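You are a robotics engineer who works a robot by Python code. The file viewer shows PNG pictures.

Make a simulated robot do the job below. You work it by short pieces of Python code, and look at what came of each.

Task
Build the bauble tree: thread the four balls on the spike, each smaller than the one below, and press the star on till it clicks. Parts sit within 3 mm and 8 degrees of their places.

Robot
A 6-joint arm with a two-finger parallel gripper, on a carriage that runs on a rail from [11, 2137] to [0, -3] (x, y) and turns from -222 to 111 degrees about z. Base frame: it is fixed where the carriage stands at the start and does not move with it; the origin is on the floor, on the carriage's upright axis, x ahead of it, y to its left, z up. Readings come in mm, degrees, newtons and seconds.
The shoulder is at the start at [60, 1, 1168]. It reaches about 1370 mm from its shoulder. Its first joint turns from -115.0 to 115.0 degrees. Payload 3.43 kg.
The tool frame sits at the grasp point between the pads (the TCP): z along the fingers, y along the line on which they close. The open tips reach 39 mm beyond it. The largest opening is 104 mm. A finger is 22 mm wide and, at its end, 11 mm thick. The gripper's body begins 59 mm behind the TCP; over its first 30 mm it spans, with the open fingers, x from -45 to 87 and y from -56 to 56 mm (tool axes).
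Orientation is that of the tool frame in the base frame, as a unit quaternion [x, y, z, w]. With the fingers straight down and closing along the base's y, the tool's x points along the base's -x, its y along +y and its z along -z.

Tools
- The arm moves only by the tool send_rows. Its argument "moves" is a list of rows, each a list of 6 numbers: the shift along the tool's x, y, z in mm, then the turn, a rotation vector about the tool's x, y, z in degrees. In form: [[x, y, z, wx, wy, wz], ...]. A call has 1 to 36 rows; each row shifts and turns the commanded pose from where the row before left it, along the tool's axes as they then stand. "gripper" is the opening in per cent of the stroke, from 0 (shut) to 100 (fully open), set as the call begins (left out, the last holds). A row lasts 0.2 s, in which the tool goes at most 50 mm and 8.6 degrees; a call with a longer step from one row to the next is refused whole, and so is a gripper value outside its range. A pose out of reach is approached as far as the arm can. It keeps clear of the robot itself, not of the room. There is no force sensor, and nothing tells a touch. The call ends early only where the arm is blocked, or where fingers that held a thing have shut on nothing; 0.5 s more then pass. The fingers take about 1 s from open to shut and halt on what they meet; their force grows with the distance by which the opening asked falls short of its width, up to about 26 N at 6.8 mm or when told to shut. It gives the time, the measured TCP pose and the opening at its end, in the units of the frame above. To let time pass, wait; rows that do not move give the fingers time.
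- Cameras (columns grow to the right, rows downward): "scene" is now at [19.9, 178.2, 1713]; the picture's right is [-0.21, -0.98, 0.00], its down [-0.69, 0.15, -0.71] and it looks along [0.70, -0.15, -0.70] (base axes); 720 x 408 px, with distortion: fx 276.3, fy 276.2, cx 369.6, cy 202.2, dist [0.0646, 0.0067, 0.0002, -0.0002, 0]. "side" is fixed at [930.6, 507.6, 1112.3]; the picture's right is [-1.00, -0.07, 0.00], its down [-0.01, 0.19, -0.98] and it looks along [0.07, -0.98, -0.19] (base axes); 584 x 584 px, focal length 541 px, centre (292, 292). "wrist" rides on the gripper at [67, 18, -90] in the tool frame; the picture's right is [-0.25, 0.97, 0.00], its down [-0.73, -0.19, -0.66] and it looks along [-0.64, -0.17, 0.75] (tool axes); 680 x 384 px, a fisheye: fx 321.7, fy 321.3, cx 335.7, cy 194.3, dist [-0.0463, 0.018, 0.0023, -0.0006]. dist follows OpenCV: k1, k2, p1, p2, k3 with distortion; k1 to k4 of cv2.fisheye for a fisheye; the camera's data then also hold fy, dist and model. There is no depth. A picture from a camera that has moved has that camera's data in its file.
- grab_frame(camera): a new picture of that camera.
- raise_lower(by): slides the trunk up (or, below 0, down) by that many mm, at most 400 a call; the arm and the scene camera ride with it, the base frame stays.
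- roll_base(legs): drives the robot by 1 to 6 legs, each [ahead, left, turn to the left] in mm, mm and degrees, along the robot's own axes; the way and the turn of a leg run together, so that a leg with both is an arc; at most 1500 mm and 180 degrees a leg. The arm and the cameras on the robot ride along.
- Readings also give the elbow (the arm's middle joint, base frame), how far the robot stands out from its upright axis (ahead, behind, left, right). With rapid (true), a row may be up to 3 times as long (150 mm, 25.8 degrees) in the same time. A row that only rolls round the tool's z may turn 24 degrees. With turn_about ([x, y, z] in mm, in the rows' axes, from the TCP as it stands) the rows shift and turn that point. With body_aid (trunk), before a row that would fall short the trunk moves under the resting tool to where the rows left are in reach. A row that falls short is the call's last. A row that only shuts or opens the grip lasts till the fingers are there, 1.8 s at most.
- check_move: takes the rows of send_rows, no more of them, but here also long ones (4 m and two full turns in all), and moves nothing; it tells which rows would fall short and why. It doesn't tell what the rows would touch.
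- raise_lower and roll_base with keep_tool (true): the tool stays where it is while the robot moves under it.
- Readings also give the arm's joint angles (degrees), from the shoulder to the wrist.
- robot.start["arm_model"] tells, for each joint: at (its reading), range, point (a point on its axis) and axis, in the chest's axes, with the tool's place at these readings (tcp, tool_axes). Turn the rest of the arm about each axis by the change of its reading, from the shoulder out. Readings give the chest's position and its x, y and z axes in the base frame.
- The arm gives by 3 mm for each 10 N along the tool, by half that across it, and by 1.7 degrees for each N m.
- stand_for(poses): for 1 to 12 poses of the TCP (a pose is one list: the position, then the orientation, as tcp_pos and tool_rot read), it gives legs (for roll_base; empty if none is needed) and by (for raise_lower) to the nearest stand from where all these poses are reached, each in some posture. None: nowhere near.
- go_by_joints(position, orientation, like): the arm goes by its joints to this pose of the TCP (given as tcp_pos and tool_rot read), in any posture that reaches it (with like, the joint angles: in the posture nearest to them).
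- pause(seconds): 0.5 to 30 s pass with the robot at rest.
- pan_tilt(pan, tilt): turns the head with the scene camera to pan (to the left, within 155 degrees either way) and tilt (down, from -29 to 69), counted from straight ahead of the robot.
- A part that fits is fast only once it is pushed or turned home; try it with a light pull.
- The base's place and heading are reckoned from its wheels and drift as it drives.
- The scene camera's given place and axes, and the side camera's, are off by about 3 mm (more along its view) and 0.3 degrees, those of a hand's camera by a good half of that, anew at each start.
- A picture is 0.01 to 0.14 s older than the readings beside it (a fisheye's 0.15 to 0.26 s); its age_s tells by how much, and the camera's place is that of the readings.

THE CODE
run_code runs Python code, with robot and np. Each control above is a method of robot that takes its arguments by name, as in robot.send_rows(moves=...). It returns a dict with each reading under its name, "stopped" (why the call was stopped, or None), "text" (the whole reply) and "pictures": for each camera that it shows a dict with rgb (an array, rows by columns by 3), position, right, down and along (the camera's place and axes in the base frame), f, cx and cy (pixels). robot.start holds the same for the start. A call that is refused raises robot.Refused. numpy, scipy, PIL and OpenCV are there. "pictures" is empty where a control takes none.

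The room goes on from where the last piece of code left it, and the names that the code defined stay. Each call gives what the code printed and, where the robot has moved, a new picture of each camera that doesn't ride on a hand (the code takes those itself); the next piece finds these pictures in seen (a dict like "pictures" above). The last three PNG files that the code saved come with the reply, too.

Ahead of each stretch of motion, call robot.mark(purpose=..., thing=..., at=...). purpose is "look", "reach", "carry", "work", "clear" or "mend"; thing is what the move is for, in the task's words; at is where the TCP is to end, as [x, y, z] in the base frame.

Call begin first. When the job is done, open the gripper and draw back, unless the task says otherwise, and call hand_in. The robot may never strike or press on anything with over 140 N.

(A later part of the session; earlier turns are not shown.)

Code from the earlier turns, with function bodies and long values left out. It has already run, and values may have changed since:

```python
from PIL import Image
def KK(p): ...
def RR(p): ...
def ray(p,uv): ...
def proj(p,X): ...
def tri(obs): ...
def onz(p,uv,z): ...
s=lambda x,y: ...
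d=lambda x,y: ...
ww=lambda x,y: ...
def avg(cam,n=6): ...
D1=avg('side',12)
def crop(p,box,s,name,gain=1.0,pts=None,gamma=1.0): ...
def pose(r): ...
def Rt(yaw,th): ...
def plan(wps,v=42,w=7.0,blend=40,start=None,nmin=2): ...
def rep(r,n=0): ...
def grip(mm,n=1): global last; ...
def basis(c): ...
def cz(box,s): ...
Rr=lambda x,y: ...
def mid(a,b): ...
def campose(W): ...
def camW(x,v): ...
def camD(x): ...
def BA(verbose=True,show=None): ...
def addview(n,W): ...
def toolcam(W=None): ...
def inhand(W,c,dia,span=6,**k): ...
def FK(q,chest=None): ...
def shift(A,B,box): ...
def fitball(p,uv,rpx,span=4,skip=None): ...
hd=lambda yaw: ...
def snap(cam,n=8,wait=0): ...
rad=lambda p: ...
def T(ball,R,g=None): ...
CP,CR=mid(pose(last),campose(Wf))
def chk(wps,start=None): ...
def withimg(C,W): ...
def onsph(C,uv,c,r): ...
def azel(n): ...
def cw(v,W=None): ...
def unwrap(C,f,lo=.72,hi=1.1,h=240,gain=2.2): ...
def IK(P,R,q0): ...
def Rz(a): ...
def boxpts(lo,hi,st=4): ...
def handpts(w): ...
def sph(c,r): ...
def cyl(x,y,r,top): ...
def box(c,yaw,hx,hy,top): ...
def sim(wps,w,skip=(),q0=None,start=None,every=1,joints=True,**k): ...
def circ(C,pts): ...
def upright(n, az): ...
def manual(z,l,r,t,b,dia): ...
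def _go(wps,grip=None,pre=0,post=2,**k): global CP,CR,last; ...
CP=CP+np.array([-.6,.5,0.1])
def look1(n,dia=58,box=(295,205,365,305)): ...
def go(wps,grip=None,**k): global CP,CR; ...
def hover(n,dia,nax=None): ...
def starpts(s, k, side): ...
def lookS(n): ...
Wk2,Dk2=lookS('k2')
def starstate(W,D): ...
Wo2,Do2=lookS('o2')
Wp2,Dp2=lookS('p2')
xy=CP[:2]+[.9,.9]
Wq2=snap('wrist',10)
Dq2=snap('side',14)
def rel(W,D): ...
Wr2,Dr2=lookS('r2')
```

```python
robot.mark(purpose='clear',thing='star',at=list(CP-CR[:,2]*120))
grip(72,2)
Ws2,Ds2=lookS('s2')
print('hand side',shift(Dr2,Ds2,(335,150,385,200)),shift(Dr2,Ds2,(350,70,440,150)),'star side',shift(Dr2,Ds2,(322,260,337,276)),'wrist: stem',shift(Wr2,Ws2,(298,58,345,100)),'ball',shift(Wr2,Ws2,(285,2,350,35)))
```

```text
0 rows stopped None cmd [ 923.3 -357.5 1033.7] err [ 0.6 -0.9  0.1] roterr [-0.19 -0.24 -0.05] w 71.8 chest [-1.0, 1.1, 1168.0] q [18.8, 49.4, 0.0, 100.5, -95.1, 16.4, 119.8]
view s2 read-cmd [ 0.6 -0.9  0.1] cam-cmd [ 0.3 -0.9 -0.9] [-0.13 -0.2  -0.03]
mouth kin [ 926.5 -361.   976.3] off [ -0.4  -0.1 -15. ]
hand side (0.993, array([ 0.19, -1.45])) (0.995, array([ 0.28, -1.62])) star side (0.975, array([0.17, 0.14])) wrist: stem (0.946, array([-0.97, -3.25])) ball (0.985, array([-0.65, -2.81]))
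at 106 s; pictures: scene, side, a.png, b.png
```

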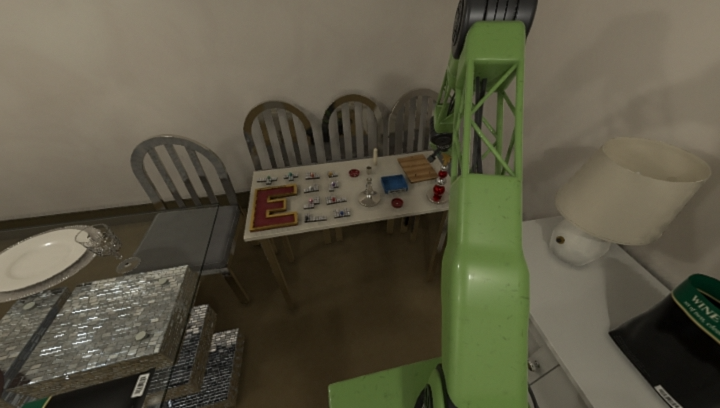

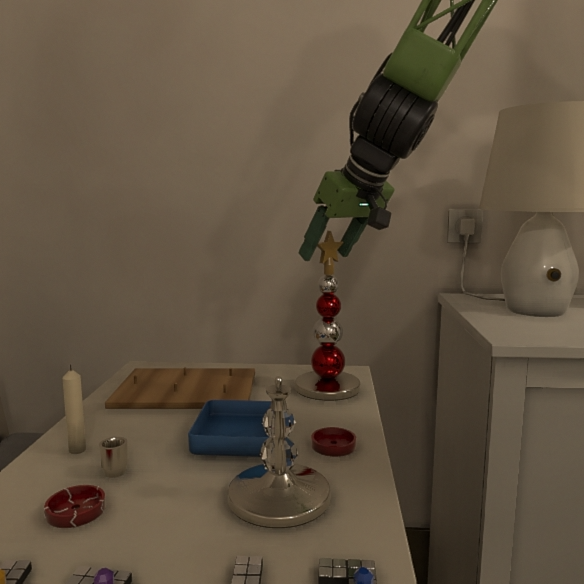

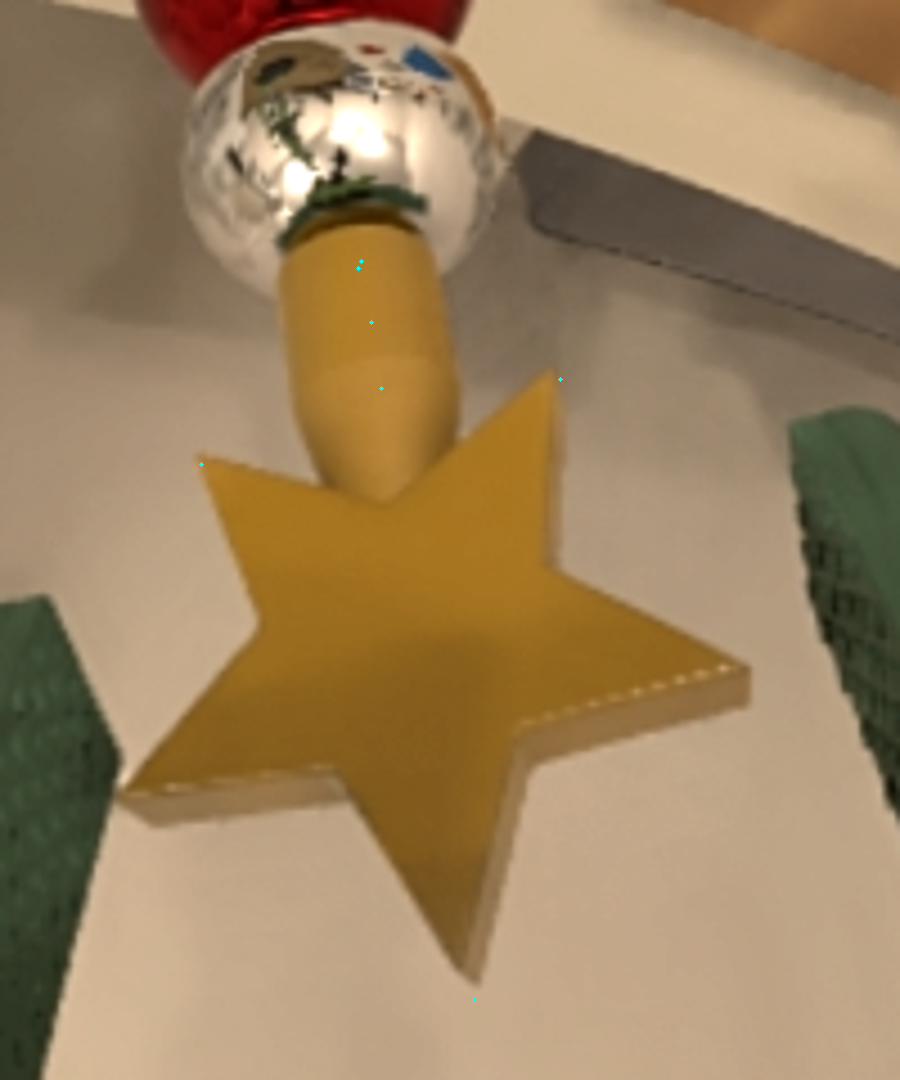

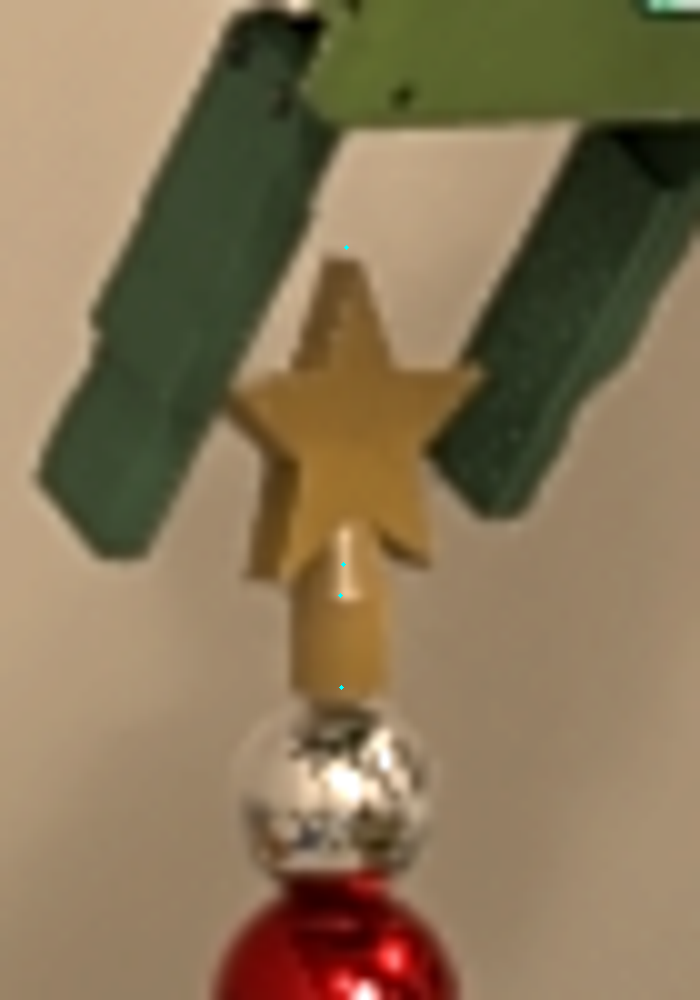

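```python
tgt=CP-CR[:,2]*130
robot.mark(purpose='clear',thing='star',at=list(tgt))
go([(tgt,CR)],grip=104,v=35)
Wt2=snap('wrist',10);Dt2=snap('side',16)
print('star',shift(Ds2,Dt2,(322,258,337,276)),'foot vs start',shift(D1,Dt2,(292,385,335,402)))
for n,b in dict(candle=(66,360,90,392),cup=(96,432,130,478),bin=(185,410,255,460),dish=(308,424,360,460),crystal=(224,470,334,530),board=(100,395,135,412)).items(): print(n,shift(D1,Dt2,b))
crop(Dt2,(270,220,390,410),5.5,'a.png',1.7)
crop(Wt2,(0,0,680,384),2,'b.png',1.6)
```

```text
9 rows stopped None cmd [ 873.4 -302.1 1140.2] err [ 0.3  1.3 -0.7] roterr [-0.19 -0.24 -0.05] w 103.9 chest [-0.9, 1.0, 1168.0] q [16.1, 39.1, 0.0, 107.8, -83.5, 17.9, 110.1]
Traceback (most recent call last):
  File "code74", line 6, in <module>
    print('star',shift(Ds2,Dt2,(322,258,337,276)),'foot vs start',shift(D1,Dt2,(292,385,335,402)))
                                                                  ~~~~~^^^^^^^^^^^^^^^^^^^^^^^^^^
  File "code13", line 5, in shift
    cc,M=cv2.findTransformECC(t,b,M,cv2.MOTION_TRANSLATION,(3,100,1e-5),None,1); return round(cc,3),(M[:,2]-box[:2]).round(2)
         ~~~~~~~~~~~~~~~~~~~~^^^^^^^^^^^^^^^^^^^^^^^^^^^^^^^^^^^^^^^^^^^^^^^^^^
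cv2.error: OpenCV(4.12.0) /io/opencv/modules/video/src/ecc.cpp:589: error: (-7:Iterations do not converge) The algorithm stopped before its convergence. The correlation is going to be minimized. Images may be uncorrelated or non-overlapped in function 'findTransformECC'
at 108 s; pictures: scene, side
```

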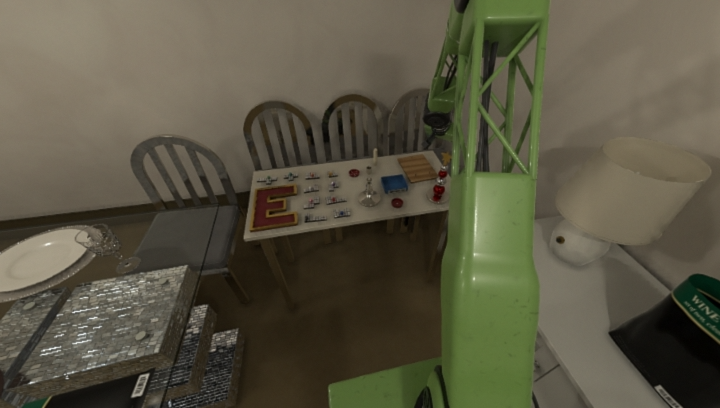

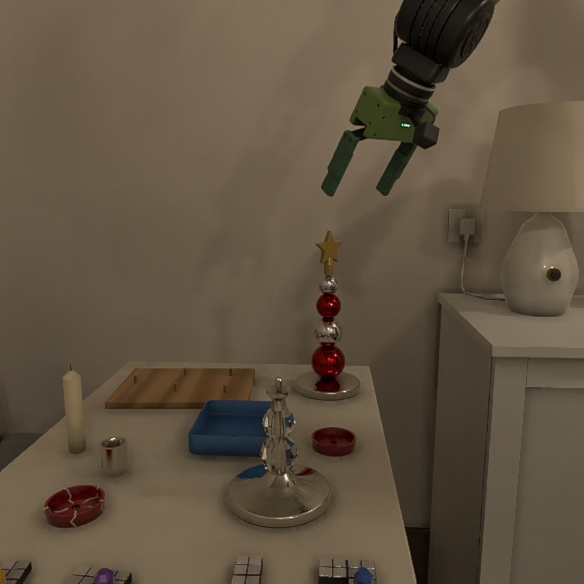

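```python
for n,b in dict(candle=(66,360,90,392),cup=(96,432,130,478),bin=(185,410,255,460),dish=(308,424,360,460),crystal=(224,470,334,530),board=(100,395,135,412)).items():
    try: print(n,shift(D1,Dt2,b))
    except Exception as e: print(n,'no match')
print('star',shift(Ds2,Dt2,(322,258,337,276)))
Image.fromarray(np.hstack([crop(D,(270,220,390,410),5.5,None,1.7) for D in (D1,Dt2)])).save('a.png')
```

```text
candle (0.997, array([0.02, 0.15]))
cup (0.993, array([-0.  ,  0.02]))
bin (0.985, array([-0.01,  0.07]))
dish (0.994, array([-0.01,  0.  ]))
crystal (0.943, array([ 0.05, -0.05]))
board (0.985, array([-0.35,  0.01]))
star (0.99, array([-0.02, -0.05]))
at 108 s; pictures: a.png
```

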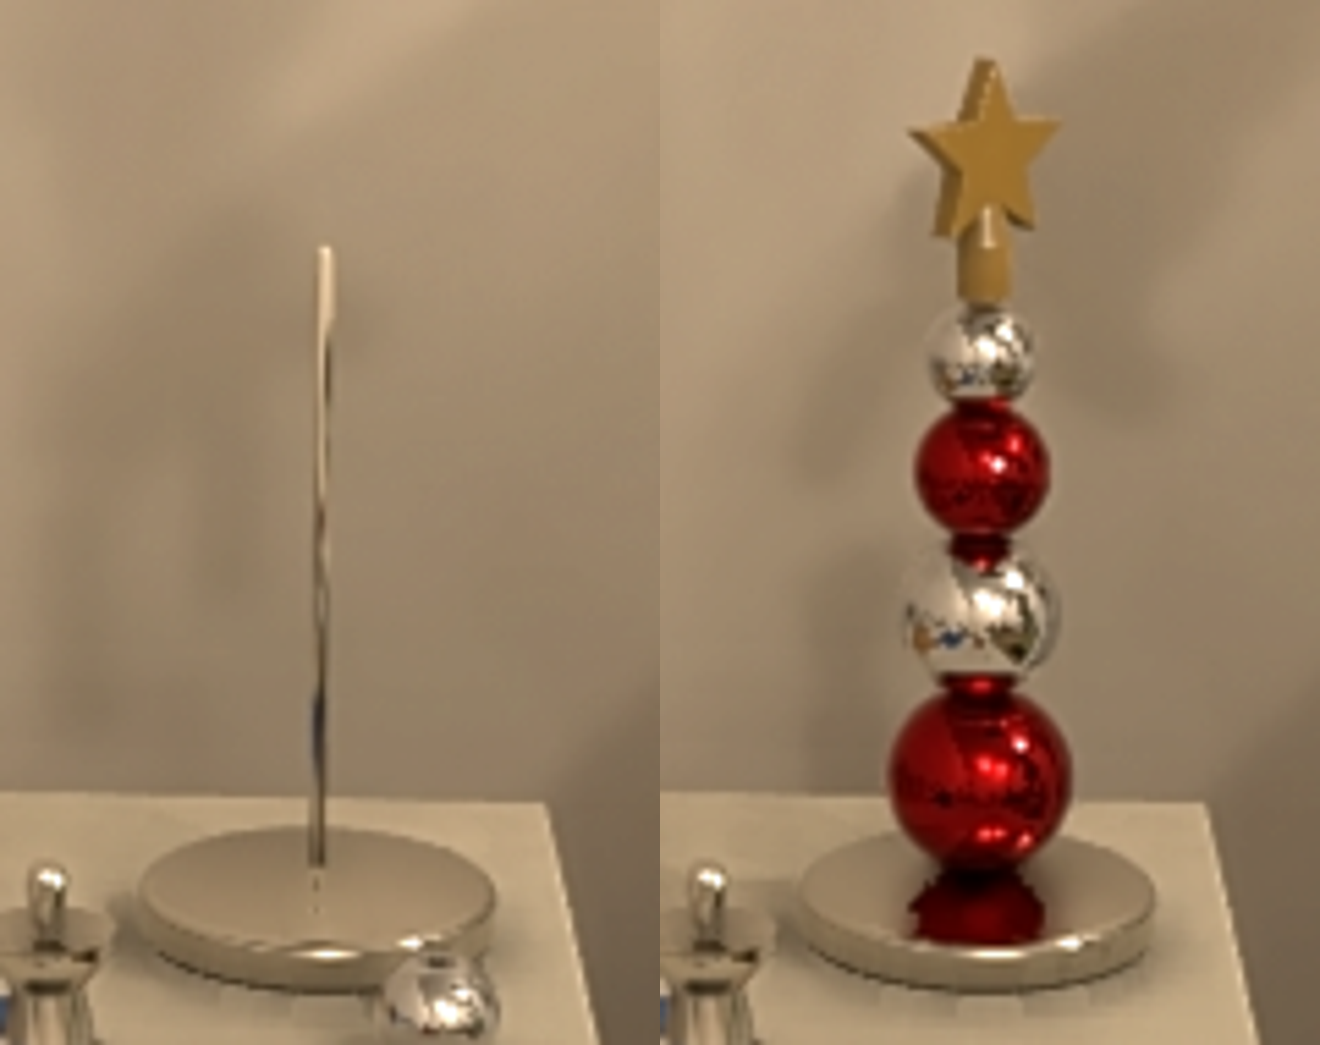

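Request:
hand_in()

```text
Handed in.
```

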